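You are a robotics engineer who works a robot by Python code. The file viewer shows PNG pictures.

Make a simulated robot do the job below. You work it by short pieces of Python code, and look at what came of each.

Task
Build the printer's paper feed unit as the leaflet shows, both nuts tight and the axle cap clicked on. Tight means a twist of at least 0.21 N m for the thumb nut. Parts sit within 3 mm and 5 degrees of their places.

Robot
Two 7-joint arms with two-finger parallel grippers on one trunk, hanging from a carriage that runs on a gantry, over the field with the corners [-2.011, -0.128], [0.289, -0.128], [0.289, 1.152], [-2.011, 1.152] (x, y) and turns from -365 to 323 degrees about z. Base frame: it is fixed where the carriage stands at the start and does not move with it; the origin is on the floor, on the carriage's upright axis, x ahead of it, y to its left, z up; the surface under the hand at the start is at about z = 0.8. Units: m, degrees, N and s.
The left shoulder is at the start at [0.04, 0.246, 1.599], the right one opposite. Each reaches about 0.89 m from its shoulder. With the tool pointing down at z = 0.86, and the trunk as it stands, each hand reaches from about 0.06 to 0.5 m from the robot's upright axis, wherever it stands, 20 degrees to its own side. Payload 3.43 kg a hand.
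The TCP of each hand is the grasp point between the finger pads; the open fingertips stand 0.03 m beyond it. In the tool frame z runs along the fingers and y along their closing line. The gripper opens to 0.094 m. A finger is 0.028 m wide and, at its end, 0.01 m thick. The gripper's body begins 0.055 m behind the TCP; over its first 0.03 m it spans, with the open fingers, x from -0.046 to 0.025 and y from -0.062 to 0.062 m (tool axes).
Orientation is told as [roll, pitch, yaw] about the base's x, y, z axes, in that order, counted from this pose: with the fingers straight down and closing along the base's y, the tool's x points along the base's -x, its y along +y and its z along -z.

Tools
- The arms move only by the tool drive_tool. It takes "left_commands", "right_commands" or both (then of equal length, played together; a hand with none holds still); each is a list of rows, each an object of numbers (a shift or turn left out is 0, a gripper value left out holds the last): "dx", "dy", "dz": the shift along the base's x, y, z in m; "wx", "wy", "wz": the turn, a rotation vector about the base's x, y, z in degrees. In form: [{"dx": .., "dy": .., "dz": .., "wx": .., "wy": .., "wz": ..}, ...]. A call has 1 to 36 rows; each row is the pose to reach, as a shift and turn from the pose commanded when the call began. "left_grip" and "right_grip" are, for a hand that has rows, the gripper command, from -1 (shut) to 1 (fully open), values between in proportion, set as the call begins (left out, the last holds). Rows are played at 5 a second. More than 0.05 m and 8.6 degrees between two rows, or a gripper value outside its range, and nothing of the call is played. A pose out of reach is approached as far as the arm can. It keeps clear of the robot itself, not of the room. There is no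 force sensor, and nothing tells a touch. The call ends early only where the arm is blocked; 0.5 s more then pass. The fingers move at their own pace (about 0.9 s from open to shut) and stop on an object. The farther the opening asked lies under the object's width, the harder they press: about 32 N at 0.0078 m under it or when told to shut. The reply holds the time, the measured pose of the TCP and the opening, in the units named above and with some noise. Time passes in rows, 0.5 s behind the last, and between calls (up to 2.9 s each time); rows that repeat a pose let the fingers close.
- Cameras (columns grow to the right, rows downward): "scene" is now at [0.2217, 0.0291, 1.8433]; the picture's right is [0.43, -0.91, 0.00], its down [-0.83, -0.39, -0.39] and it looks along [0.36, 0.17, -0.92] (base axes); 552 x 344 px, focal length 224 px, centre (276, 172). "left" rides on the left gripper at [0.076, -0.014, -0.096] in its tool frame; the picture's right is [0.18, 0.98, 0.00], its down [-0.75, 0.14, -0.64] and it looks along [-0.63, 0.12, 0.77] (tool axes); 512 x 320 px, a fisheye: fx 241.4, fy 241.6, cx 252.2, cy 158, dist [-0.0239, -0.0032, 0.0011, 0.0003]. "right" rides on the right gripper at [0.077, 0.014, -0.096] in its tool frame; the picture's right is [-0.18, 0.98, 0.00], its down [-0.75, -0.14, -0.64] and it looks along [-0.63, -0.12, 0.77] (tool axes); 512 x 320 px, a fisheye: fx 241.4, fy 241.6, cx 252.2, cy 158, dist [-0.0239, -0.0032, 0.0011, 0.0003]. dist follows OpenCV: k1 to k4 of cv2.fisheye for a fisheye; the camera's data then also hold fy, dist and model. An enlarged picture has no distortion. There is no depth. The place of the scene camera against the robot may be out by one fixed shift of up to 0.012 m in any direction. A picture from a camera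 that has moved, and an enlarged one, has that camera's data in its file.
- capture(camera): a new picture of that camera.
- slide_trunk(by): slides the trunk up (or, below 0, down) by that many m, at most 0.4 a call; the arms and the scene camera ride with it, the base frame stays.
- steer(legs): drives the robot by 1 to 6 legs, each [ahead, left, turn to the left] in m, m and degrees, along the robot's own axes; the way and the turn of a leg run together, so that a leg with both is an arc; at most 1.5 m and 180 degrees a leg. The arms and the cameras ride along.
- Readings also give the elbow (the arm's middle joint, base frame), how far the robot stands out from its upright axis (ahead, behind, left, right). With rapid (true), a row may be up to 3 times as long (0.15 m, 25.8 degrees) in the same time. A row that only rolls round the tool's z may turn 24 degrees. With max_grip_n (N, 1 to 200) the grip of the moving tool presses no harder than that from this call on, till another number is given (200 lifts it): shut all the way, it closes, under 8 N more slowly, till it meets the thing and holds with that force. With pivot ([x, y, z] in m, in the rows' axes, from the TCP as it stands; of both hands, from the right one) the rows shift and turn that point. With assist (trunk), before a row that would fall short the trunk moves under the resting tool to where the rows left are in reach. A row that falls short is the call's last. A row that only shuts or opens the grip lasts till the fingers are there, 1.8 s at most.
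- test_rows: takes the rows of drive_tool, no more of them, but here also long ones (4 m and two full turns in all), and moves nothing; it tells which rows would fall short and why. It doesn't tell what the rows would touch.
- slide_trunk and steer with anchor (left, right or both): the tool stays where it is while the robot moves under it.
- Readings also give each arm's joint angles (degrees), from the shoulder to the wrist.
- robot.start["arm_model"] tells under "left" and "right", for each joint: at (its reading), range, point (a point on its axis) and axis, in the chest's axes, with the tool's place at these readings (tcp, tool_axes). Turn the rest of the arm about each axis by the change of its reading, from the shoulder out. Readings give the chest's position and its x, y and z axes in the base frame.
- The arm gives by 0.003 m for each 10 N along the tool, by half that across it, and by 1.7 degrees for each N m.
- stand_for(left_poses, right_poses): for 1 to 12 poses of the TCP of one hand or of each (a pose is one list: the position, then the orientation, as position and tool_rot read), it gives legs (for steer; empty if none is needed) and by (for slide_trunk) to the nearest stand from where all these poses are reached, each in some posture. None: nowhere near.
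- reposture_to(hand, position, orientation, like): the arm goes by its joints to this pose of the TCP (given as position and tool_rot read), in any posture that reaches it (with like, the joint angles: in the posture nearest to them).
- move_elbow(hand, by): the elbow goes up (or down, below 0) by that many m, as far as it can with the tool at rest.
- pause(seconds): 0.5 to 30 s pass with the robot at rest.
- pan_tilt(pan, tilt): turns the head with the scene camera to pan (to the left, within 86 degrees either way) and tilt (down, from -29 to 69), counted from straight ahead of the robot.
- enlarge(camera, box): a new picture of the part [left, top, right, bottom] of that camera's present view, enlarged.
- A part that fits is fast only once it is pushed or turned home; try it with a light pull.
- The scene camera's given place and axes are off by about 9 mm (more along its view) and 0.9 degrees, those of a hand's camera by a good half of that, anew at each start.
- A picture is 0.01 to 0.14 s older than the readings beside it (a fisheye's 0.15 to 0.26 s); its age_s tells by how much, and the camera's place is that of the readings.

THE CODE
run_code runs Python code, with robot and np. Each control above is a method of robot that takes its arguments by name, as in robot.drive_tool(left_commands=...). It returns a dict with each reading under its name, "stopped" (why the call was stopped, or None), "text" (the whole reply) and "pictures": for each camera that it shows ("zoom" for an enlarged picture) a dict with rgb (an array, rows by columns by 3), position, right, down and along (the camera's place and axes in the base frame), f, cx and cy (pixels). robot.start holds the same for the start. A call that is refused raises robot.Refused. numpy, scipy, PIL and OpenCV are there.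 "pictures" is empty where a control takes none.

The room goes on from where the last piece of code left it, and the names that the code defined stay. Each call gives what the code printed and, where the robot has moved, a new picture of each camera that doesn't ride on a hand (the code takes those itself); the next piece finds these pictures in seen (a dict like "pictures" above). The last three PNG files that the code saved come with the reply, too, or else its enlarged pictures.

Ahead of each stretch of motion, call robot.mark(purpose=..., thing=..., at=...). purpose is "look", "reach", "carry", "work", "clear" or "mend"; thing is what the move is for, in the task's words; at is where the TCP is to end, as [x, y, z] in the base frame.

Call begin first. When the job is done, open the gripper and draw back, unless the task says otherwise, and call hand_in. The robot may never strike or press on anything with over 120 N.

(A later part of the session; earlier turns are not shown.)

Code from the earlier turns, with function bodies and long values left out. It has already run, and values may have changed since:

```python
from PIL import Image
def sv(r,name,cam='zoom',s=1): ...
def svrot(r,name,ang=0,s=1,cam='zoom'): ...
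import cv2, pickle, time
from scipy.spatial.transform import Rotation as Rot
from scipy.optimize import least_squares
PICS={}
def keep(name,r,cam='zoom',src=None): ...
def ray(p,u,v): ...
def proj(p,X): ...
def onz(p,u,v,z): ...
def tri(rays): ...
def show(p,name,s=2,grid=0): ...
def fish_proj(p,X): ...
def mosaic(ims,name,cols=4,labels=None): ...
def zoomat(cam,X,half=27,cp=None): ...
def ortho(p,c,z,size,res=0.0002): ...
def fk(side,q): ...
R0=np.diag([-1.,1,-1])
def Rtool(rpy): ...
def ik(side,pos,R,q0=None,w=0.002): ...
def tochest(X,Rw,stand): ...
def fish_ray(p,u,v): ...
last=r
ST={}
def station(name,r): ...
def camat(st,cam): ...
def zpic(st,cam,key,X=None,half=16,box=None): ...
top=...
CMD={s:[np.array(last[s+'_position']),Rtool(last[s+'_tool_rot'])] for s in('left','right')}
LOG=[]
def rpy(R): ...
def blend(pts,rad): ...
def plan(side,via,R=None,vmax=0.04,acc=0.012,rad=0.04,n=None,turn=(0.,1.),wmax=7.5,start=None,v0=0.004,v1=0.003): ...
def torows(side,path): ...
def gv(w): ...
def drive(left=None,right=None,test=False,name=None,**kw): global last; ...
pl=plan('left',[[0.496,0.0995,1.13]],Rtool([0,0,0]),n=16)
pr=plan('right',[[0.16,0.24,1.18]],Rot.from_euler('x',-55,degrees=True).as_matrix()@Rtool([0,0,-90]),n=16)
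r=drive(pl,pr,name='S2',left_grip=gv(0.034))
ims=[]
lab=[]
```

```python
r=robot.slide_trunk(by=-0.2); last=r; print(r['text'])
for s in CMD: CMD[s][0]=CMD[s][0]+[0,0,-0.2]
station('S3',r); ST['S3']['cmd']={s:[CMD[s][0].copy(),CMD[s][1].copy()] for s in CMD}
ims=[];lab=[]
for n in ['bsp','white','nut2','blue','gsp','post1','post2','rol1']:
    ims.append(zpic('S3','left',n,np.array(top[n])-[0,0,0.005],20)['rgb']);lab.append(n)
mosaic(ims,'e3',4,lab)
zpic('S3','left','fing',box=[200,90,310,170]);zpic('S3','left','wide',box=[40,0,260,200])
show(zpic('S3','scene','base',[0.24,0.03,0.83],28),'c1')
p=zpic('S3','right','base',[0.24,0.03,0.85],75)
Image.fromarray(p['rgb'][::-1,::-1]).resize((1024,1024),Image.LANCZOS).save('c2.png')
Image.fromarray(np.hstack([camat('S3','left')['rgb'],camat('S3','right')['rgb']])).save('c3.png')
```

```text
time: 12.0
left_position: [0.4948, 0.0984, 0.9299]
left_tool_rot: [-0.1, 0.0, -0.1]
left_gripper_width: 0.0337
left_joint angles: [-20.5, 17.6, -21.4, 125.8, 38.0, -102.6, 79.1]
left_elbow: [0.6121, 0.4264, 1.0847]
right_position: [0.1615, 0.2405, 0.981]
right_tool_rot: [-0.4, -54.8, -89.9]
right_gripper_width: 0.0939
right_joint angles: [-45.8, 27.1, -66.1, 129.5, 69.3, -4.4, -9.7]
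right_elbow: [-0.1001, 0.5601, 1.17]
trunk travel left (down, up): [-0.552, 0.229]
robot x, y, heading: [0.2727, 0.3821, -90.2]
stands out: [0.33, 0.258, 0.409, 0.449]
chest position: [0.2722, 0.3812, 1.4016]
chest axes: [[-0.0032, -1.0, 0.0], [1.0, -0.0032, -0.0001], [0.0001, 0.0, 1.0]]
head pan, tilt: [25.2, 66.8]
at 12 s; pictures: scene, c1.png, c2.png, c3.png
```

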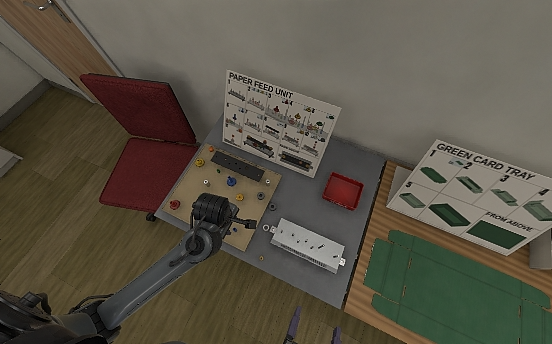

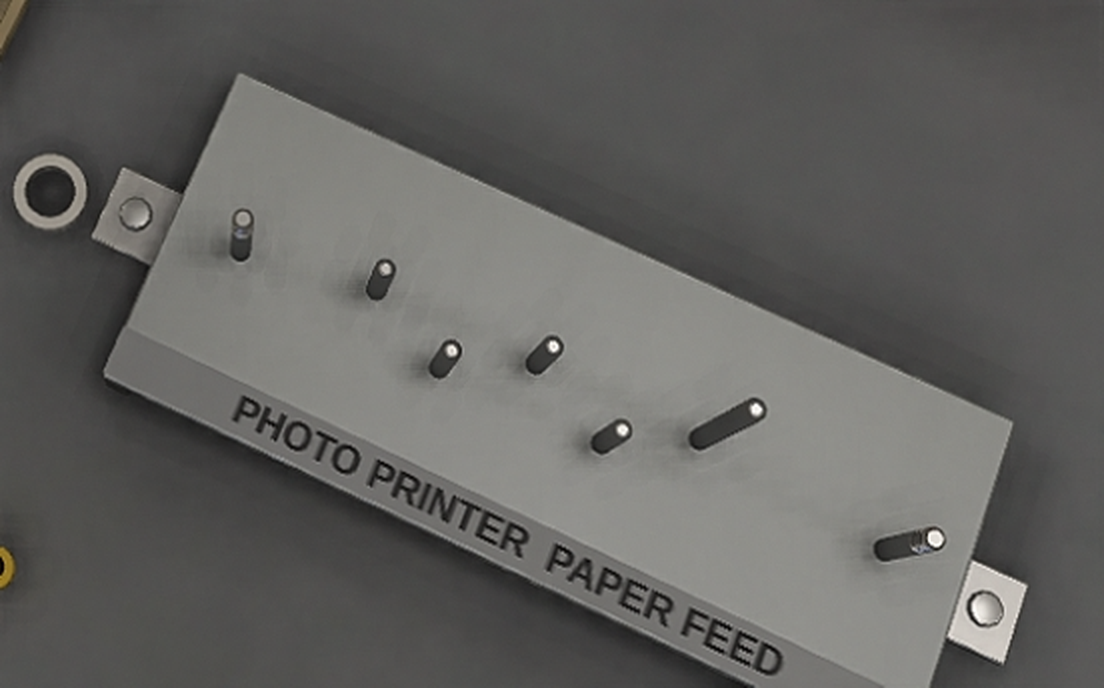

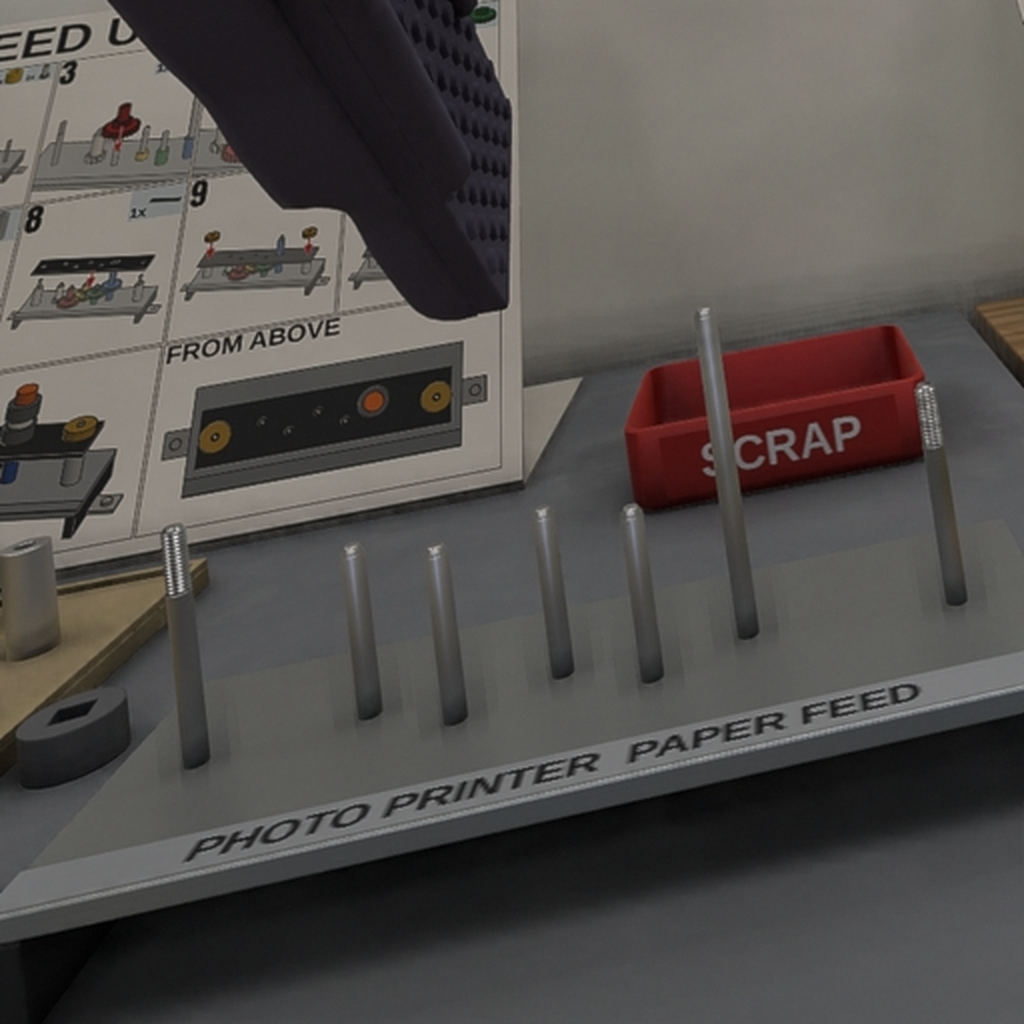

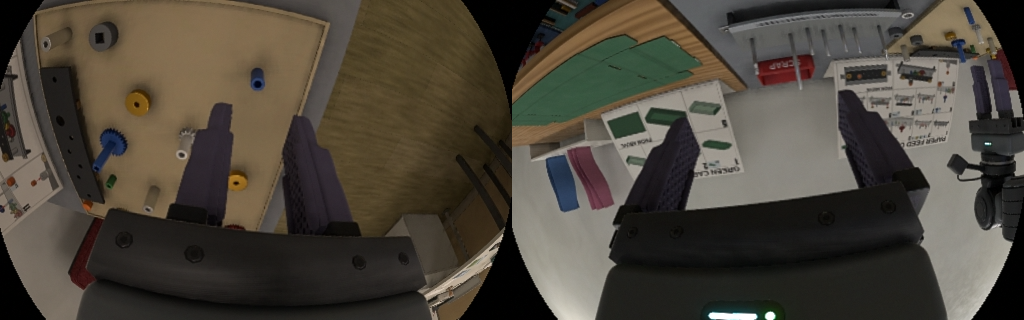

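```python
from scipy.signal import fftconvolve
from scipy.ndimage import map_coordinates, gaussian_filter
def inpic(p,X,m=30):
    uv=proj(p,X); d=(np.asarray(X)-p['position'])@p['along']
    return d>0 and m<uv[0]<p['rgb'].shape[1]-m and m<uv[1]<p['rgb'].shape[0]-m
def sample(p,X):
    uv=proj(p,X); im=p['rgb'].astype(np.float32)
    return np.stack([map_coordinates(im[...,c],[uv[...,1]-0.5,uv[...,0]-0.5],order=1,mode='nearest') for c in range(3)],-1)
def fitcirc(p,X0,radii,search=0.006,win=0.0006,arc=None,ret_img=True,res=0.0001):
    X0=np.array(X0,float); z=X0[2]; rmax=max(radii); c=X0[:2].copy()
    if search>0:
        size=2*(search+rmax+0.001); O=ortho(p,c,z,size,res).astype(np.float32); n=O.shape[0]
        O=np.log(O+15)
        gy=gaussian_filter(O,(1.5,1.5,0),order=(1,0,0)); gx=gaussian_filter(O,(1.5,1.5,0),order=(0,1,0))
        Jxx=(gx*gx).sum(-1);Jyy=(gy*gy).sum(-1);Jxy=(gx*gy).sum(-1); mag=np.sqrt(Jxx+Jyy)+0.01
        A=(Jxx-Jyy)/mag**1.6;B=2*Jxy/mag**1.6
        k=int(rmax/res)+6; yy,xx=np.mgrid[-k:k+1,-k:k+1]; rr=np.hypot(xx,yy); th=np.arctan2(yy,xx)
        W=sum(np.exp(-0.5*((rr-r_/res)/2)**2)/r_ for r_ in radii)
        S=fftconvolve(A,W*np.cos(2*th),'same')+fftconvolve(B,W*np.sin(2*th),'same')
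        g=(np.arange(n)+0.5-n/2)*res; S[np.hypot(g[:,None],g[None,:])>search]=-1e9
        i,j=np.unravel_index(S.argmax(),S.shape); c=c-[g[i],g[j]]
    ang=np.radians(np.arange(0,360,3.)); R_=list(radii)
    for it,w in enumerate((win,win*0.7)):
        pts=[];idx=[];wt=[]
        for k,r_ in enumerate(R_):
            a=ang if arc is None or arc[k] is None else np.radians(np.arange(arc[k][0],arc[k][1],3.))
            t=r_+np.arange(-w-0.0003,w+0.0003,0.00003)
            X=np.stack([c[0]+np.cos(a)[:,None]*t,c[1]+np.sin(a)[:,None]*t,np.full((len(a),len(t)),z)],-1)
            V=gaussian_filter(sample(p,X),(0.7,3,0),order=(0,1,0),mode='nearest'); G=np.linalg.norm(V,axis=-1); G[:,:10]=0;G[:,-10:]=0
            j=G.argmax(1); pts.append(X[np.arange(len(a)),j,:2]); idx+= [k]*len(a); wt.append(G.max(1))
        pts=np.vstack(pts);idx=np.array(idx);wt=np.concatenate(wt); wt=np.clip(wt/np.median(wt),0,1)
        f=lambda x:(np.linalg.norm(pts-x[:2],axis=1)-x[2:][idx])*1000*wt
        s=least_squares(f,np.r_[c,R_],loss='cauchy',f_scale=0.08,x_scale=1e-3); c=s.x[:2];R_=list(s.x[2:])
    out=dict(X=np.r_[c,z],r=np.array(R_),mad=float(np.median(np.abs(s.fun))),uv=proj(p,np.r_[c,z]))
    if ret_img:
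        size=2*rmax+0.006; rs=size/256; O=ortho(p,c,z,size+rs/2,rs).copy()
        for r_ in R_:
            for a in np.radians(np.arange(0,360,10)): cv2.circle(O,(int(round(127.5+r_/rs*np.cos(a))),int(round(127.5+r_/rs*np.sin(a)))),1,(255,0,255),-1)
        out['img']=O
    return out
RAD=dict(bsp=(0.0036,0.0065),gsp=(0.0036,0.0065),ysp=(0.0036,0.0065),white=(0.0036,0.0065),yel=(0.0036,0.0065),red=(0.0036,0.0065),post1=(0.0036,0.008),post2=(0.0036,0.008),nut1=(0.0036,),nut2=(0.0036,),green=(0.0036,))
ims=[];lab=[];OB={}
for st in ['S0','S1','S2','S3']:
    for n in RAD:
        c=[p for (cam,k),p in ST[st]['pics'].items() if cam=='left' and inpic(p,top[n],25)]
        if not c: continue
        p=max(c,key=lambda p:p['f']+inpic(p,top[n],70)*1500)
        o=fitcirc(p,top[n],RAD[n],search=0.007); OB[(st,'left',n)]=(p,o)
        ims.append(o['img']);lab.append(f'{st} {n}'); print(st,n,int(p['f']),o['X'],(o['r']*2000).round(2),round(o['mad'],3))
mosaic(ims,'e1',8,lab)
```

```text
S0 bsp 1910 [0.4972 0.0996 0.828 ] [ 6.94 12.35] 0.024
S0 gsp 650 [ 0.6754 -0.0799  0.82  ] [ 6.66 12.25] 0.115
S0 ysp 221 [0.3665 0.1484 0.808 ] [ 6.68 11.95] 0.096
S0 white 1910 [0.5801 0.0378 0.838 ] [ 6.87 12.34] 0.031
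S0 yel 650 [ 0.7685 -0.0807  0.83  ] [ 6.7  12.29] 0.122
S0 red 650 [0.752  0.1155 0.838 ] [ 8.26 14.42] 0.127
S0 post1 650 [ 0.6833 -0.0107  0.842 ] [ 6.96 15.83] 0.083
S0 post2 1077 [ 0.4644 -0.1128  0.842 ] [ 7.15 16.2 ] 0.032
S0 nut1 221 [0.6321 0.099  0.812 ] [6.04] 0.109
S0 nut2 479 [ 0.5425 -0.0197  0.812 ] [6.67] 0.088
S0 green 650 [0.6643 0.0445 0.822 ] [7.42] 0.13
S1 gsp 1910 [ 0.6784 -0.0792  0.82  ] [ 6.96 12.36] 0.027
S1 white 444 [0.5817 0.04   0.838 ] [ 6.96 12.31] 0.031
S1 yel 1910 [ 0.7693 -0.0802  0.83  ] [ 6.95 13.23] 0.118
S1 post1 1879 [ 0.6866 -0.0111  0.842 ] [ 7.4 14.9] 0.031
S1 post2 1910 [ 0.4666 -0.1137  0.842 ] [ 7.39 15.81] 0.082
S1 nut2 444 [ 0.5437 -0.0167  0.812 ] [7.28] 0.059
S1 green 444 [0.6679 0.0411 0.822 ] [6.84] 0.091
S2 bsp 1910 [0.4971 0.1029 0.828 ] [ 6.99 12.37] 0.029
S2 gsp 1910 [ 0.6765 -0.0769  0.82  ] [ 6.89 12.23] 0.033
S2 white 1910 [0.5803 0.041  0.838 ] [ 6.94 12.32] 0.029
S2 yel 1910 [ 0.7697 -0.0778  0.83  ] [ 6.81 12.25] 0.041
S2 red 1910 [0.7513 0.1176 0.838 ] [ 8.19 13.18] 0.119
S2 post1 1910 [ 0.684  -0.0084  0.842 ] [ 7.81 15.51] 0.094
S2 post2 1764 [ 0.4655 -0.1118  0.842 ] [ 7.25 16.13] 0.021
S2 nut1 1910 [0.6349 0.104  0.812 ] [7.77] 0.069
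S2 nut2 1910 [ 0.5429 -0.0161  0.812 ] [7.08] 0.034
S2 green 1910 [0.6672 0.0408 0.822 ] [6.44] 0.093
S3 bsp 1910 [0.4986 0.1049 0.828 ] [ 7.12 12.66] 0.026
S3 gsp 1910 [ 0.6797 -0.0784  0.82  ] [ 6.96 12.38] 0.041
S3 white 1910 [0.5833 0.0414 0.838 ] [ 7.07 12.64] 0.032
S3 post1 1910 [ 0.6867 -0.0088  0.842 ] [ 7.3  16.54] 0.041
S3 post2 213 [ 0.4651 -0.1119  0.842 ] [ 6.86 16.63] 0.067
S3 nut1 1069 [0.6229 0.0992 0.812 ] [8.33] 0.054
S3 nut2 1910 [ 0.5451 -0.0169  0.812 ] [7.09] 0.03
at 12 s; pictures: none, as the robot has not moved
```

View /workdir/runs/start0/e1.png

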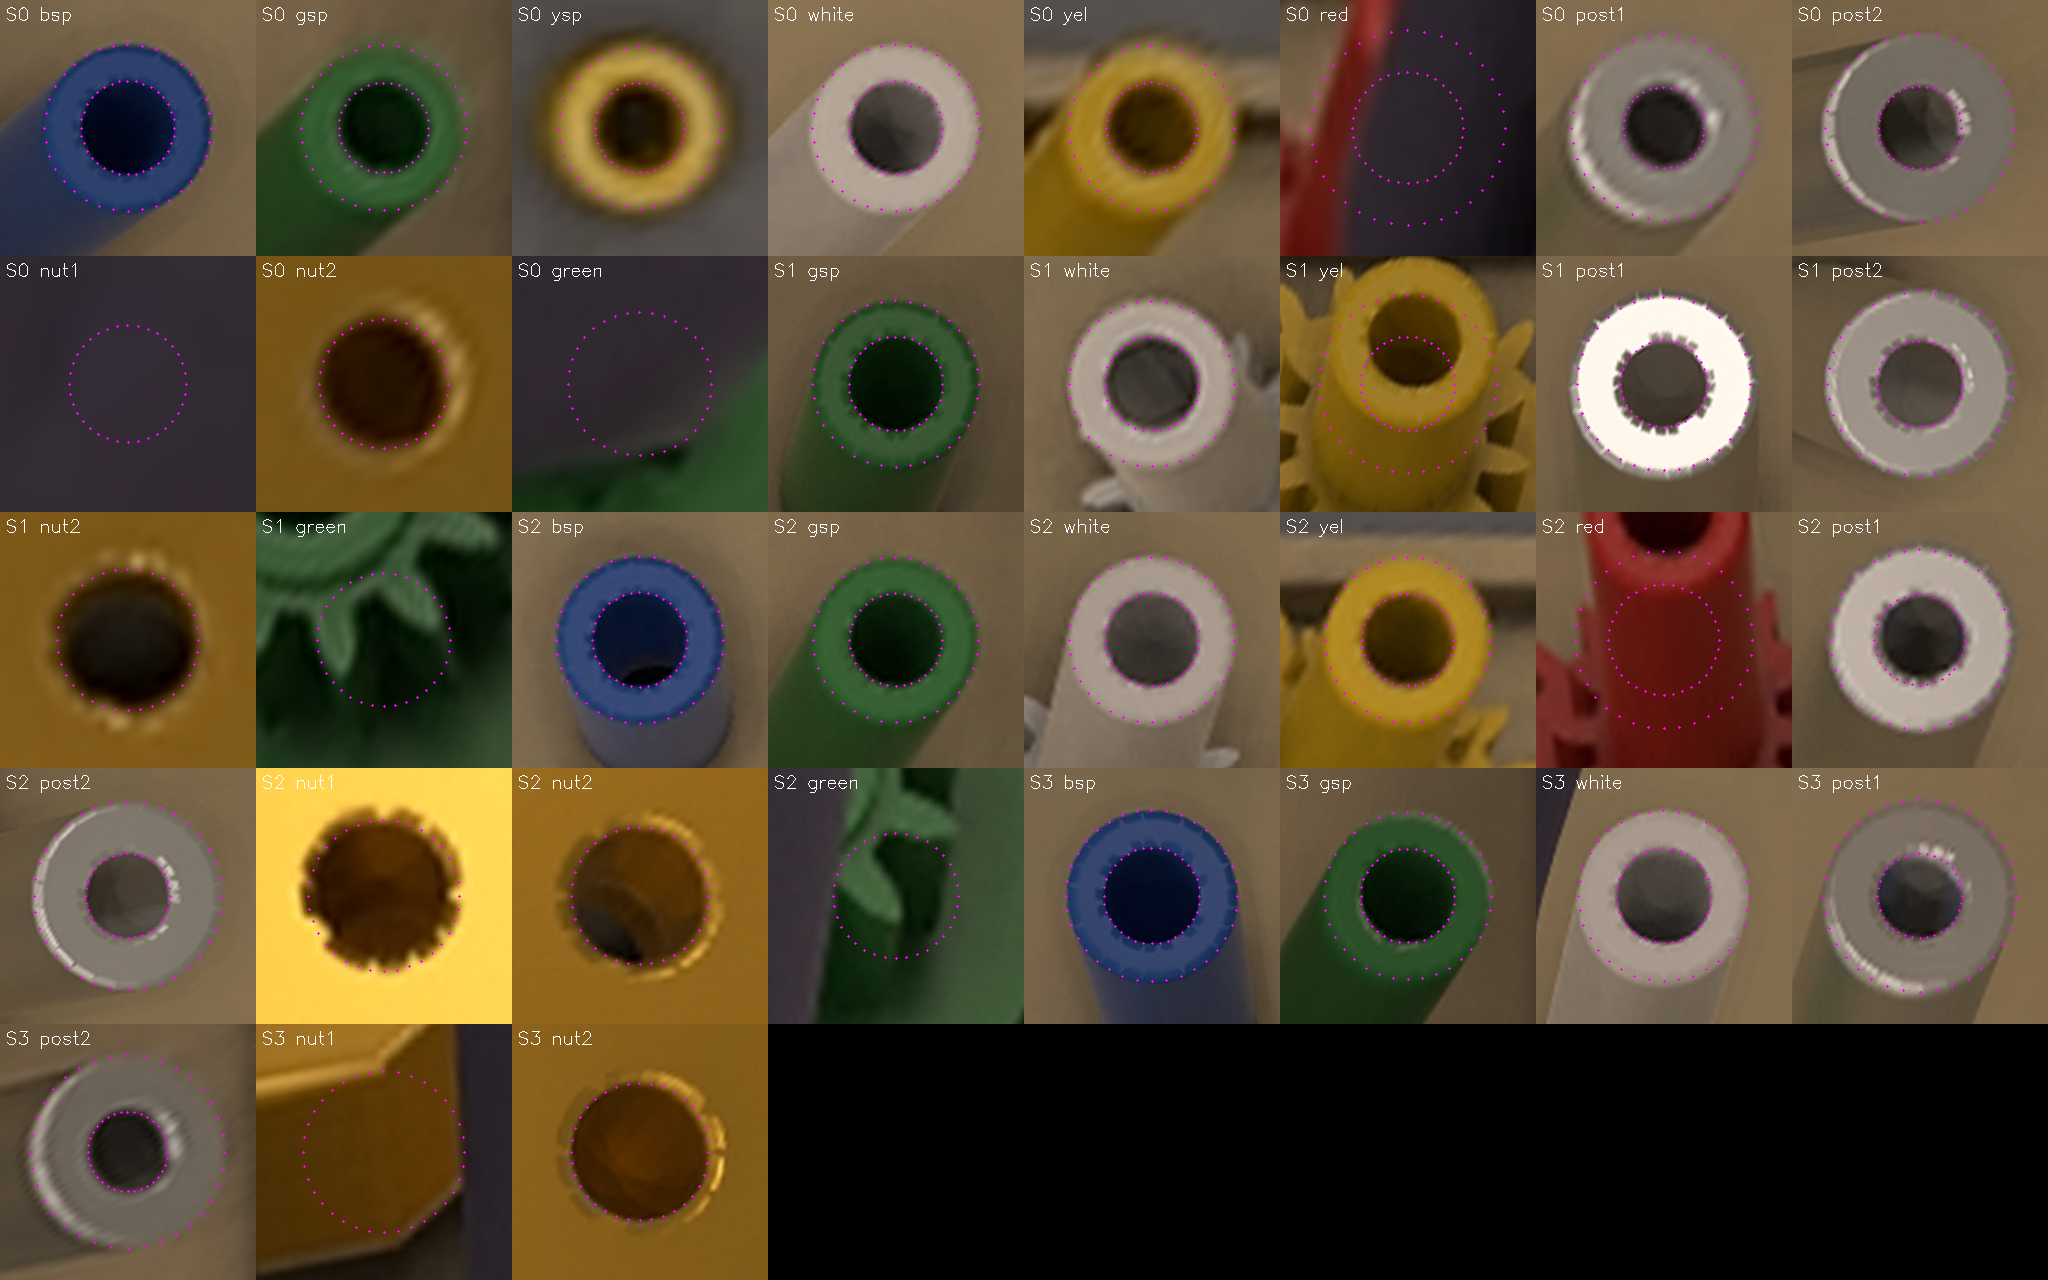

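```python
zpic('S3','left','fL',box=[205,92,245,132]);zpic('S3','left','fR',box=[275,108,315,158])
def bright(im,g=2.2): return np.clip((im/255.)**0.6*255*1.2,0,255).astype(np.uint8)
ims=[cv2.resize(bright(ST[s]['pics'][('left',k)]['rgb']),None,fx=2,fy=2,interpolation=cv2.INTER_CUBIC) for s,k in(('S1','fL'),('S1','fR'),('S3','fL'),('S3','fR'))]
mosaic(ims,'e1',2)
for s in ST:
    p=[p for (c,k),p in ST[s]['pics'].items() if c=='left'][0]; Rt=Rtool(ST[s]['read']['left_tool_rot'])
    print(s,Rt.T@(p['position']-ST[s]['read']['left_position']),(Rt.T@np.c_[p['right'],p['down'],p['along']]).ravel())
```

```text
S0 [ 0.0777 -0.0137 -0.0968] [ 0.1835 -0.7552 -0.6293  0.983   0.1406  0.118  -0.0006 -0.6403  0.7681]
S1 [ 0.0752 -0.016  -0.0959] [ 0.1842 -0.7533 -0.6313  0.9829  0.1416  0.1179  0.0006 -0.6422  0.7665]
S2 [ 0.0753 -0.0155 -0.0956] [ 0.1842 -0.7531 -0.6315  0.9828  0.1417  0.1177  0.0008 -0.6424  0.7664]
S3 [ 0.0757 -0.0132 -0.0954] [ 0.1847 -0.7531 -0.6316  0.9829  0.1419  0.1182  0.0005 -0.6426  0.7662]
at 12 s; pictures: none, as the robot has not moved
```

View /workdir/runs/start0/e1.png

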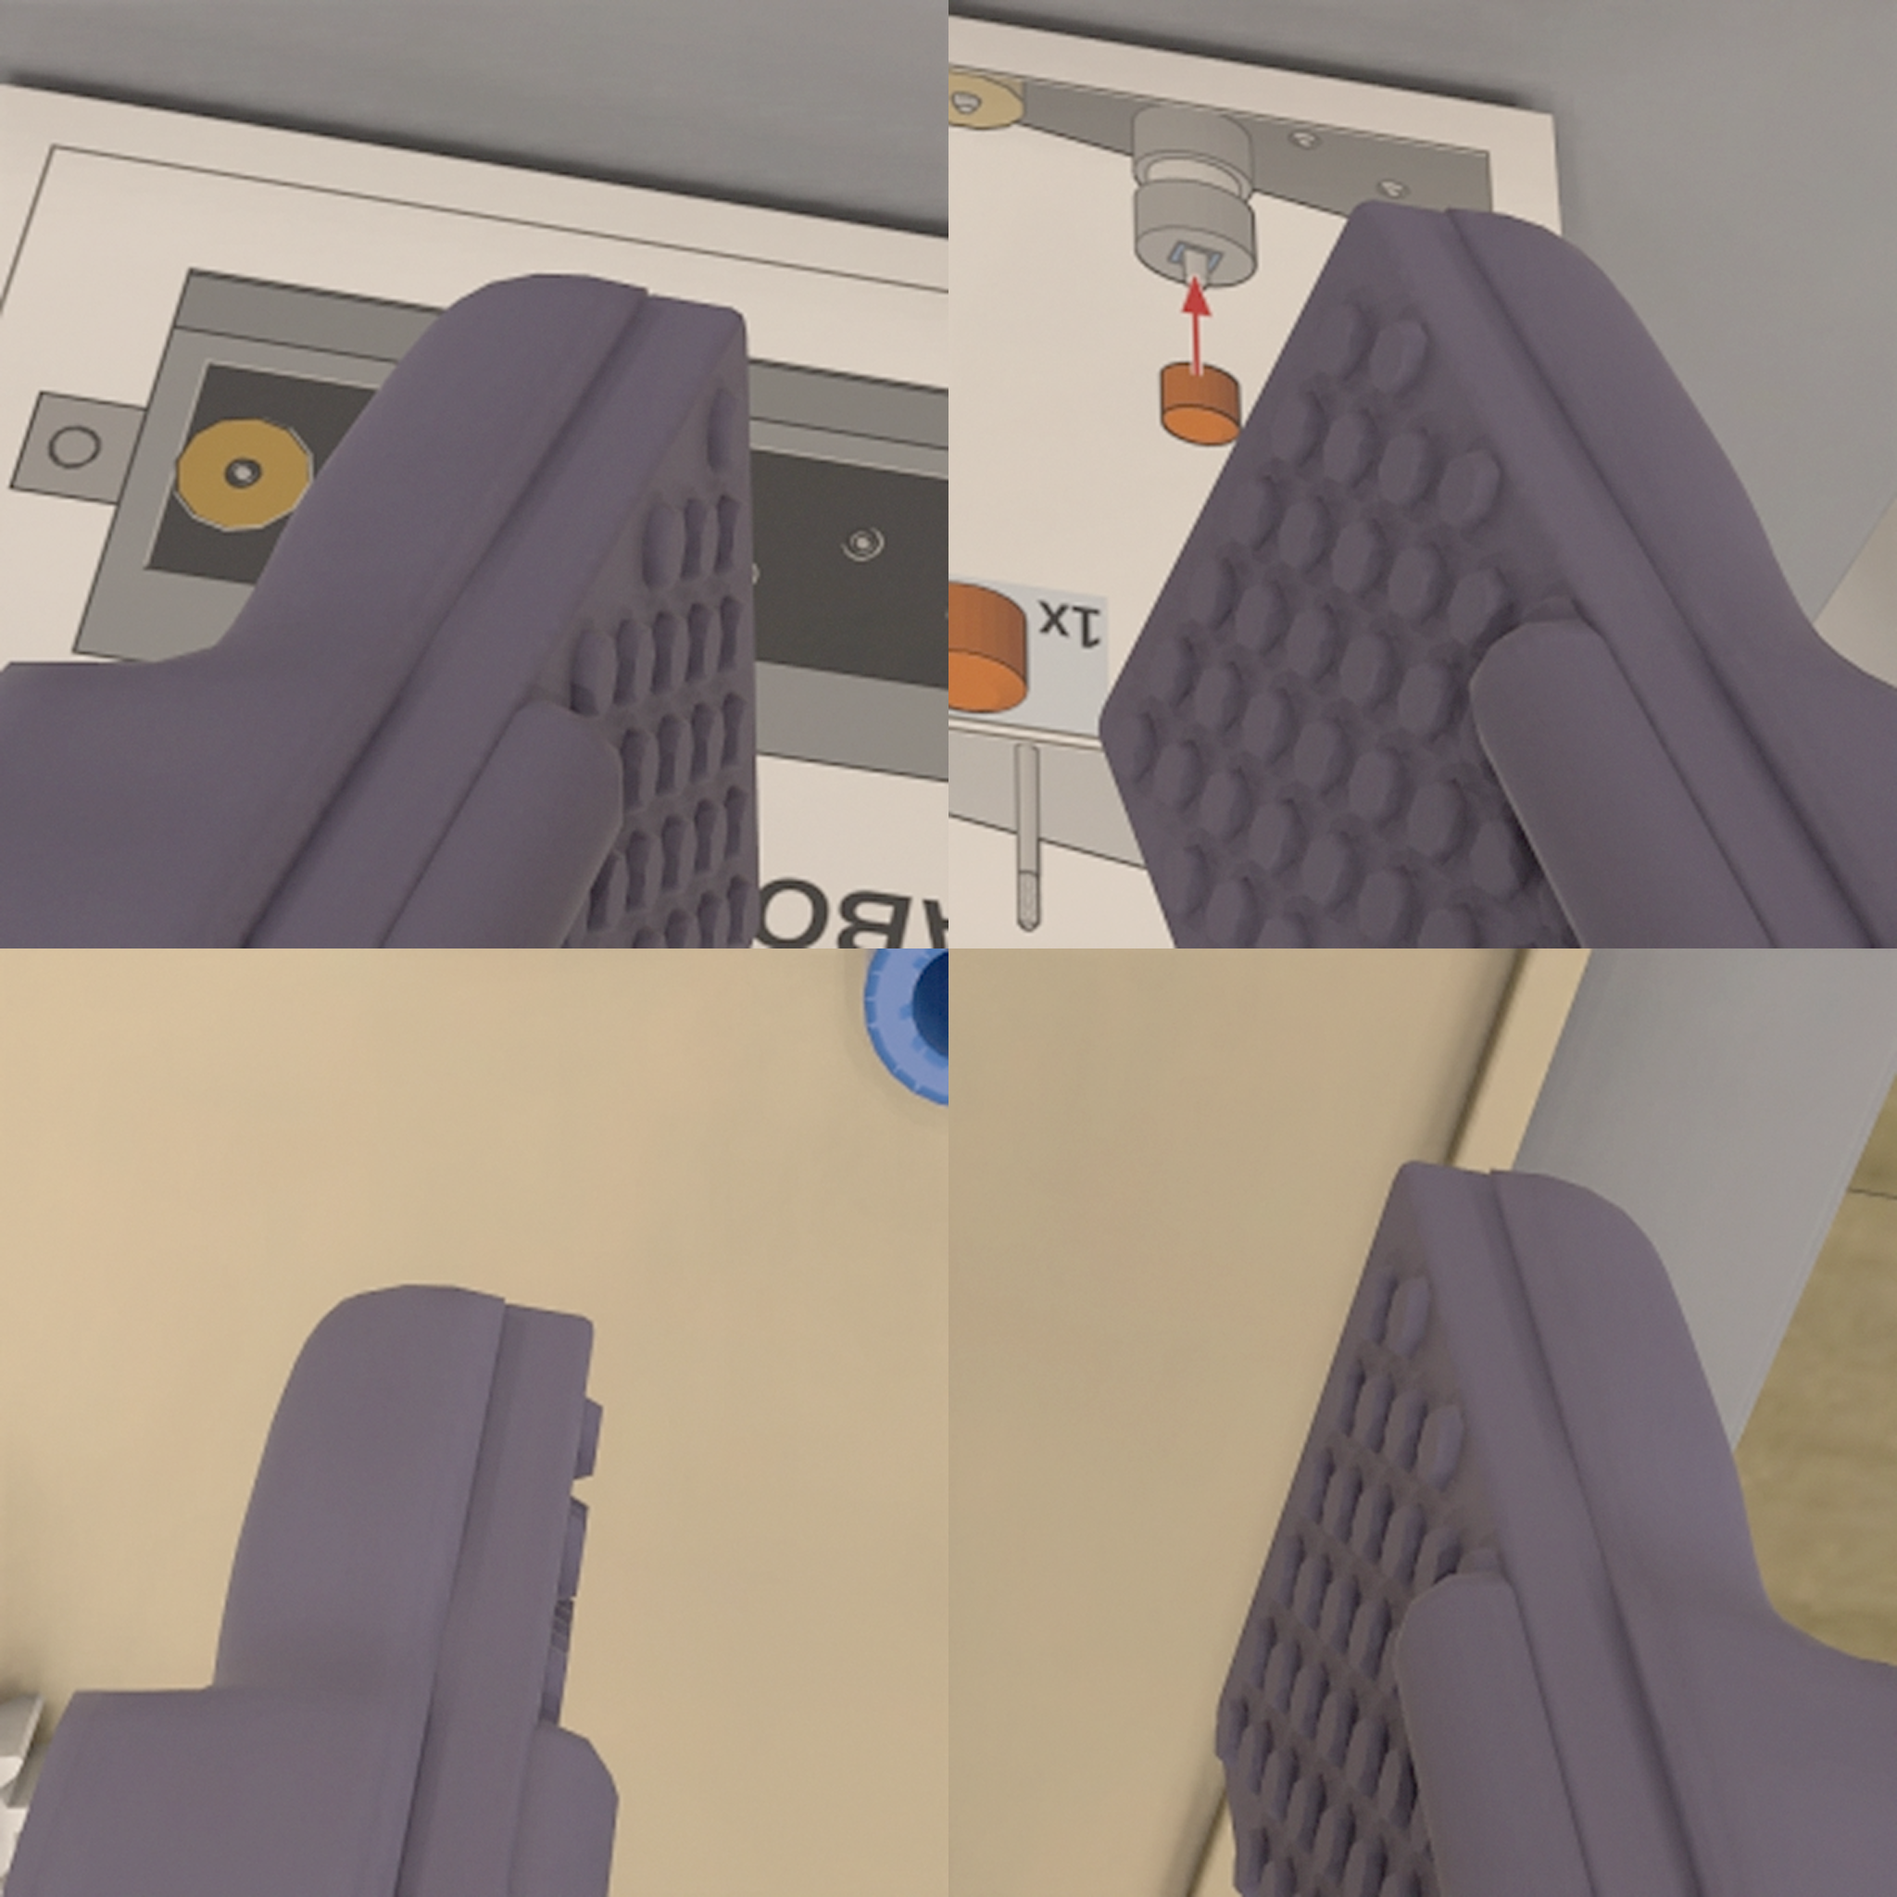

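```python
HE_R=Rot.from_matrix(np.array([[0.1842,-0.7533,-0.6313],[0.9829,0.1416,0.1179],[0.0006,-0.6422,0.7665]])).as_matrix()  # camera axes in tool frame (nominal)
HE_t=np.array([0.076,-0.014,-0.096])
def Mof(p): return Rot.from_matrix(np.c_[p['right'],p['down'],p['along']]).as_matrix()
def bear(p,uv): 
    d=np.array([(uv[0]-p['cx'])/p['f'],(uv[1]-p['cy'])/p['f'],1.]); return d/np.linalg.norm(d)
def stpic(st,cam): return [p for (c,k),p in ST[st]['pics'].items() if c==cam][0]
def toolpose_given(st):
    p=stpic(st,'left'); Rt=Mof(p)@HE_R.T; return p['position']-Rt@HE_t,Rt
for s in ST:
    t,R=toolpose_given(s); print(s,t,rpy(R).round(2),ST[s]['read']['left_position'],ST[s].get('cmd',{'left':[None]})['left'][0])
OBS=[]  # (station,cam,name,bearing,sigma_rad)
bad={('S0','red'),('S0','nut1'),('S0','green'),('S1','yel'),('S1','green'),('S2','red'),('S2','green'),('S3','nut1'),('S0','ysp'),('S3','post2')}
def addobs(st,cam,n,p,uv,sig=None):
    global OBS
    OBS=[o for o in OBS if o[:3]!=(st,cam,n)]
    OBS.append((st,cam,n,bear(p,uv),sig or max(0.00025,0.3/p['f'])))
for (st,cam,n),(p,o) in OB.items():
    if (st,n) not in bad: addobs(st,cam,n,p,o['uv'])
k=512/966.
FO=[('S1','fL','notch',-1,0.0941,(660,297)),('S1','fR','notch',1,0.0941,(508,214)),('S3','fL','notch',-1,0.0337,(514,359)),('S3','fR','notch',1,0.0337,(552,227)),
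('S1','fL','near',-1,0.0941,(759,316)),('S1','fR','near',1,0.0941,(417,202)),('S3','fL','near',-1,0.0337,(607,376)),('S3','fR','near',1,0.0337,(462,214)),
('S1','fR','far',1,0.0941,(152,735)),('S3','fR','far',1,0.0337,(272,796))]
FO=[(ty,sg,w,bear(ST[s]['pics'][('left',key)],np.array(uv)*k)) for s,key,ty,sg,w,uv in FO]
PT={n:np.array(v,float) for n,v in top.items()}
CAL=dict(dt=np.zeros(3),dr=np.zeros(3),f=np.array([0.014,0.001,0.004,0.014,0.03]),st={},fix={})
def campose(st,cam,cal=None):
    cal=cal or CAL; p=stpic(st,cam)
    if cam=='left':
        t,R=toolpose_given(st); d=cal['st'].get(st,np.zeros(6)); R=Rot.from_rotvec(d[3:]).as_matrix()@R; t=t+d[:3]
        return t+R@(HE_t+cal['dt']),R@Rot.from_rotvec(cal['dr']).as_matrix()@HE_R
    key=(cam,FIXG(st)); d=cal['fix'].get(key,np.zeros(6)); p=stpic(FIXG(st),cam)
    return p['position']+d[:3],Rot.from_rotvec(d[3:]).as_matrix()@Mof(p)
def FIXG(st): return st if st in('S0','S1','S2') else 'S3'
def BA(sp=0.0005,sr=0.0008,verbose=True):
    names=sorted({o[2] for o in OBS}); names=[n for n in names if sum(o[2]==n for o in OBS)>1]
    ob=[o for o in OBS if o[2] in names]
    sts=sorted({o[0] for o in ob if o[1]=='left'}); fx=sorted({(o[1],FIXG(o[0])) for o in ob if o[1]!='left'})
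    x0=np.r_[CAL['dt'],CAL['dr'],CAL['f'],np.ravel([CAL['st'].get(s,np.zeros(6)) for s in sts]),np.ravel([CAL['fix'].get(s,np.zeros(6)) for s in fx]),np.ravel([PT[n] for n in names])]
    def un(x):
        c=dict(dt=x[:3],dr=x[3:6],f=x[6:11]); i=11
        c['st']={s:x[i+6*j:i+6*j+6] for j,s in enumerate(sts)}; i+=6*len(sts)
        c['fix']={s:x[i+6*j:i+6*j+6] for j,s in enumerate(fx)}; i+=6*len(fx)
        return c,x[i:].reshape(-1,3)
    keys=sorted({(o[0],o[1]) for o in ob}); ki=np.array([keys.index((o[0],o[1])) for o in ob]); ni=np.array([names.index(o[2]) for o in ob])
    B=np.array([o[3] for o in ob]); SG=np.array([o[4] for o in ob])
    def f(x):
        c,P=un(x); cp=[campose(s,cm,c) for s,cm in keys]; C=np.array([a for a,b in cp])[ki]; M=np.array([b for a,b in cp])[ki]
        d=np.einsum('nji,nj->ni',M,P[ni]-C); d/=np.linalg.norm(d,axis=1)[:,None]
        e=(d-B)/SG[:,None]; nr=np.linalg.norm(e,axis=1)[:,None]; e=e/np.sqrt(np.sqrt(1+(nr/2.5)**2))
        res=[e.ravel(),c['dt']/0.005,c['dr']/0.009]
        Rc=Rot.from_rotvec(c['dr']).as_matrix()@HE_R; a,y0,y1,xn,zn=c['f']
        for ty,sg,w,b in FO:
            X={'near':[a,sg*(w/2+y0),0.03],'far':[-a,sg*(w/2+y0),0.03],'notch':[a,sg*(w/2+y1),zn]}[ty]
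            d=Rc.T@(np.array(X)-HE_t-c['dt']); res.append((d/np.linalg.norm(d)-b)/{'near':0.001,'far':0.003,'notch':0.0005}[ty])
        res.append([(xn-0.014)/0.01,(zn-0.03)/0.0005,(a-0.014)/0.0005])
        for s in sts: res+= [c['st'][s][:3]/sp,c['st'][s][3:]/sr]
        for s in fx: res+= [c['fix'][s][:3]/0.009,c['fix'][s][3:]/0.015]
        for g in CONS: res.append(g(dict(zip(names,P))))
        return np.concatenate(res)
    s=least_squares(f,x0,x_scale=1e-3); c,P=un(s.x); CAL.update(c); PT.update({n:P[i].copy() for i,n in enumerate(names)})
    cov=np.linalg.inv(s.jac.T@s.jac); sd=np.sqrt(np.diag(cov))
    if verbose:
        print('dt mm',(c['dt']*1000).round(2),(sd[:3]*1000).round(2),'dr deg',np.degrees(c['dr']).round(3),np.degrees(sd[3:6]).round(3),'f',c['f'],'cost',round(s.cost,1),len(s.fun))
        for k in sts: print(' ',k,(c['st'][k][:3]*1000).round(2),np.degrees(c['st'][k][3:]).round(3))
        for k in fx: print(' ',k,(c['fix'][k][:3]*1000).round(2),np.degrees(c['fix'][k][3:]).round(3))
        for i,n in enumerate(names): print(' ',n,P[i],(sd[-P.size:].reshape(-1,3)[i]*1000).round(2))
        e=np.linalg.norm(s.fun[:3*len(ob)].reshape(-1,3),axis=1); print([(o[:3],round(x,1)) for o,x in zip(ob,e) if x>2.5])
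        print('finger res',np.linalg.norm(s.fun[3*len(ob)+6:3*len(ob)+6+3*len(FO)].reshape(-1,3),axis=1).round(1))
CONS=[]
BA()
```

```text
S0 [0.4728 0.241  1.1097] [ 0.04  0.06 -0.04] [0.4748, 0.2407, 1.1091] None
S1 [ 0.512  -0.0939  1.1094] [ -0.    0.  -90.2] [0.514, -0.0932, 1.1095] None
S2 [0.4955 0.0976 1.13  ] [-0.11 -0.02 -0.  ] [0.4948, 0.0991, 1.1304] [0.496  0.0995 1.13  ]
S3 [0.4952 0.0992 0.9293] [-0.09 -0.03 -0.07] [0.4948, 0.0984, 0.9299] [0.496  0.0995 0.93  ]
dt mm [ 0.45 -4.    7.  ] [0.38 0.24 0.28] dr deg [ 0.069 -0.109  0.15 ] [0.081 0.099 0.063] f [0.014  0.0007 0.0042 0.014  0.0301] cost 20.5 135
  S0 [0.1  0.35 0.15] [-0.011  0.004  0.066]
  S1 [ 0.64 -0.07 -0.64] [-0.008 -0.009  0.031]
  S2 [-0.75  0.61 -0.08] [ 0.046  0.003 -0.129]
  S3 [ 0.01 -0.88  0.57] [-0.023  0.002  0.017]
  bsp [0.4946 0.0986 0.8315] [0.45 0.35 0.92]
  gsp [ 0.6701 -0.0785  0.8215] [0.89 0.55 1.11]
  nut2 [ 0.5385 -0.0173  0.8166] [0.57 0.43 1.03]
  post1 [ 0.6791 -0.0119  0.8412] [0.81 0.47 0.98]
  post2 [ 0.4633 -0.1123  0.841 ] [0.48 0.6  1.1 ]
  white [0.5758 0.0378 0.8404] [0.58 0.38 0.89]
  yel [ 0.7616 -0.0798  0.8312] [1.42 0.81 1.51]
[]
finger res [0.6 1.1 0.2 0.4 0.2 1.1 0.6 0.4 1.3 0.8]
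at 12 s; pictures: none, as the robot has not moved
```

```python
def toolpose_given(st):
    p=stpic(st,'left'); Rt=Mof(p)@HE_R.T; a=p['position']-Rt@HE_t
    return 0.5*(a+np.array(ST[st]['read']['left_position'])),Rt
BA(verbose=False)
def cp(p):
    C,M=campose(p['st'],p['cam']); q=dict(p); q.update(position=C,right=M[:,0],down=M[:,1],along=M[:,2]); return q
def toolpose(st):
    t,R=toolpose_given(st); d=CAL['st'].get(st,np.zeros(6)); return t+d[:3],Rot.from_rotvec(d[3:]).as_matrix()@R
def best(st,cam,X,m=40):
    c=[cp(p) for (cm,k),p in ST[st]['pics'].items() if cm==cam]; c=[p for p in c if inpic(p,X,m)]
    return max(c,key=lambda p:p['f']) if c else None
def foot(p,X,r,z0):
    # height at which the near arc of the bottom circle is concentric with X
    a0=np.degrees(np.arctan2(p['position'][1]-X[1],p['position'][0]-X[0])); a=np.radians(np.arange(a0-50,a0+50,2.))
    zs=np.arange(z0-0.006,z0+0.006,0.0001)
    V=sample(p,np.stack([X[0]+r*np.cos(a)[:,None]+0*zs,X[1]+r*np.sin(a)[:,None]+0*zs,zs+0*a[:,None]],-1))
    G=np.linalg.norm(gaussian_filter(V,(0,2,0),order=(0,1,0),mode='nearest'),axis=-1).mean(0); return zs[G.argmax()]
for st in ['S0','S1','S2','S3']:
    for n,r_ in(('bsp',0.006),('gsp',0.006)):
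        p=best(st,'left',PT[n])
        if p is None: continue
        o=fitcirc(p,PT[n],(0.0034,0.006),search=0.001); print(st,n,o['X'],(o['r']*2000).round(2),'foot',round(foot(p,o['X'],o['r'][1],0.803),4))
PIN=dict(pA=[0.341,0.037],p1=[0.297,0.030],p2=[0.272,0.042],p3=[0.247,0.03],p4=[0.222,0.042],p5=[0.196,0.03],pB=[0.138,0.036])
ims=[]
for n,xy in PIN.items():
    ims.append(zpic('S3','right',n,xy+[0.845 if n!='p5' else 0.87],17 if n!='p5' else 30)['rgb'])
ims.append(zpic('S3','right','ysp',top['ysp'],30)['rgb'])
mosaic(ims,'e1',4,list(PIN)+['ysp'])
```

```text
S0 bsp [0.495  0.0984 0.832 ] [ 6.75 12.01] foot 0.8051
S0 gsp [ 0.6697 -0.0784  0.8226] [ 6.53 12.01] foot 0.8047
S1 gsp [ 0.6698 -0.0784  0.8226] [ 6.77 12.01] foot 0.8049
S2 bsp [0.4948 0.0984 0.832 ] [ 6.79 12.03] foot 0.8054
S2 gsp [ 0.6699 -0.0783  0.8226] [ 6.74 11.97] foot 0.8046
S3 bsp [0.4949 0.0984 0.832 ] [ 6.77 12.02] foot 0.8054
S3 gsp [ 0.6698 -0.0783  0.8226] [ 6.72 11.93] foot 0.8045
at 12 s; pictures: none, as the robot has not moved
```

View /workdir/runs/start0/e1.png

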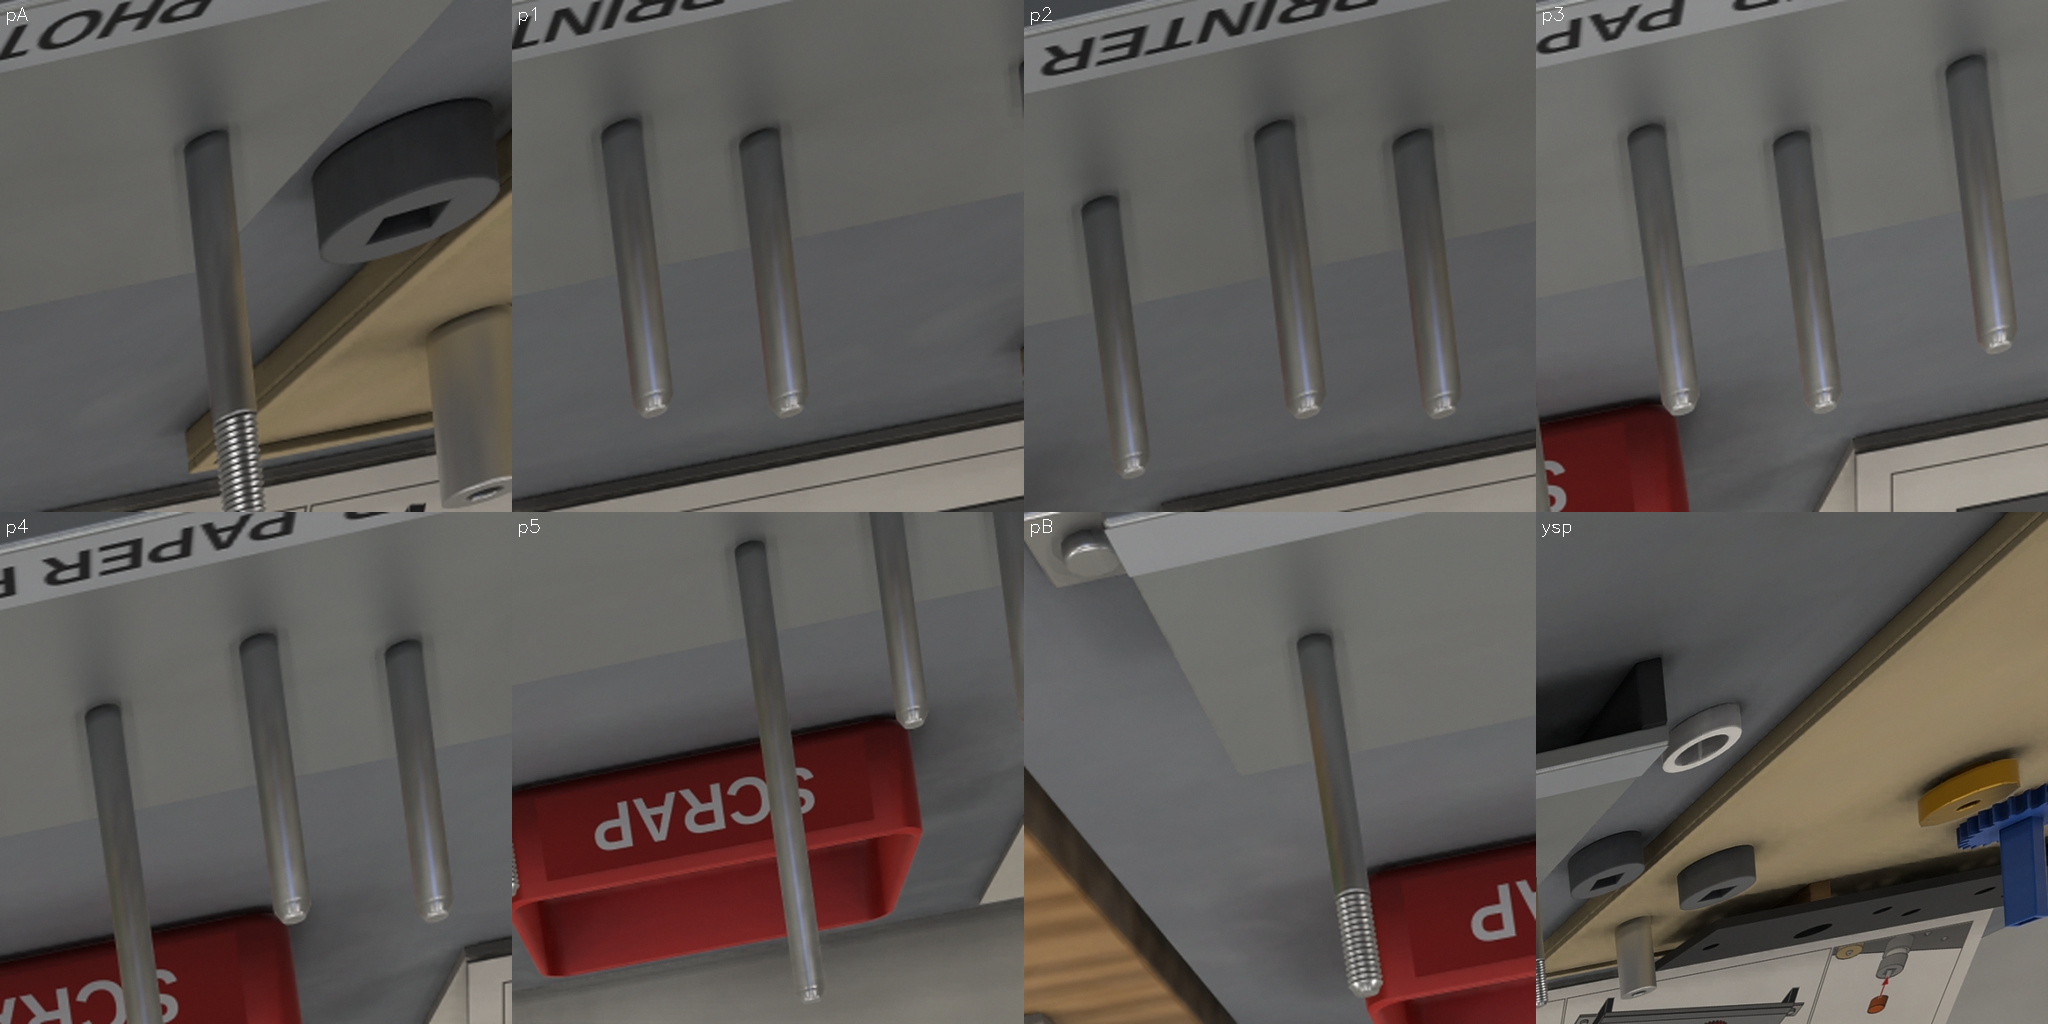

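```python
S=ST['S3']['pics']
for n,uv in dict(p1=(278,411),p2=(283,412),p3=(288,408),p4=(294,405),p5=(300,485),pB=(342,480)).items(): addobs('S3','right',n,S[('right',n)],uv,0.0008)
for n,uv in dict(pA=(243,218),p1=(386,268),p2=(452,350),p3=(553,346),p4=(622,429),p5=(757,409),pB=(934,538)).items(): addobs('S3','scene',n,S[('scene','base')],np.array(uv)/2,0.0005)
for n,uv in dict(pA=(661,115),p1=(636,211),p2=(588,252),p3=(590,320),p4=(541,363),p5=(541,436),pB=(470,566)).items(): addobs('S0','scene',n,PICS['s_base'],np.array(uv)/2,0.0005)
for n,(pn,u,v) in dict(red=('s_p1',338,102),nut1=('s_p1',252,373),green=('s_p1',410,339),post1=('s_p1',549,352),yel=('s_p1',760,260),gsp=('s_p1',682,449),white=('s_p1',345,520),bsp=('s_p2',334,217),nut2=('s_p2',637,247),post2=('s_p2',810,508)).items(): addobs('S0','scene',n,PICS[pn],(u/2,v/2),0.0005)
for n,uv in dict(pA=(803,434),p1=(755,194),p2=(767,14)).items(): addobs('S0','left',n,PICS['l0_w2'],np.array(uv)/2,0.001)
for n in PIN: PT[n]=np.array(PIN[n]+[0.86])
# scene S3 ties
for n in ['post2','gsp','yel','post1','red']:
    p=cp(zpic('S3','scene',n,PT[n],14)); o=fitcirc(p,PT[n],{'post2':(0.0036,0.008),'post1':(0.0036,0.008)}.get(n,(0.0034,0.006)),search=0.02,res=0.0002); OB[('S3','scene',n)]=(p,o); print(n,o['X'],o['r'],o['mad'])
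mosaic([OB[('S3','scene',n)][1]['img'] for n in ['post2','gsp','yel','post1','red']],'c1',5)
p=zpic('S3','right','pA',[0.341,0.037,0.865],17); show(p,'c2')
```

```text
post2 [ 0.459  -0.1049  0.8416] [0.0036 0.0078] 0.0581154164622647
gsp [ 0.6646 -0.0691  0.8226] [0.0034 0.006 ] 0.05800623020872252
yel [ 0.7554 -0.0698  0.8321] [0.0033 0.0059] 0.05914620904698127
post1 [ 0.6732 -0.0025  0.842 ] [0.0038 0.0075] 0.09135460240095092
red [0.747  0.1209 0.838 ] [0.0034 0.006 ] 0.06745005540351773
at 12 s; pictures: c1.png, c2.png
```

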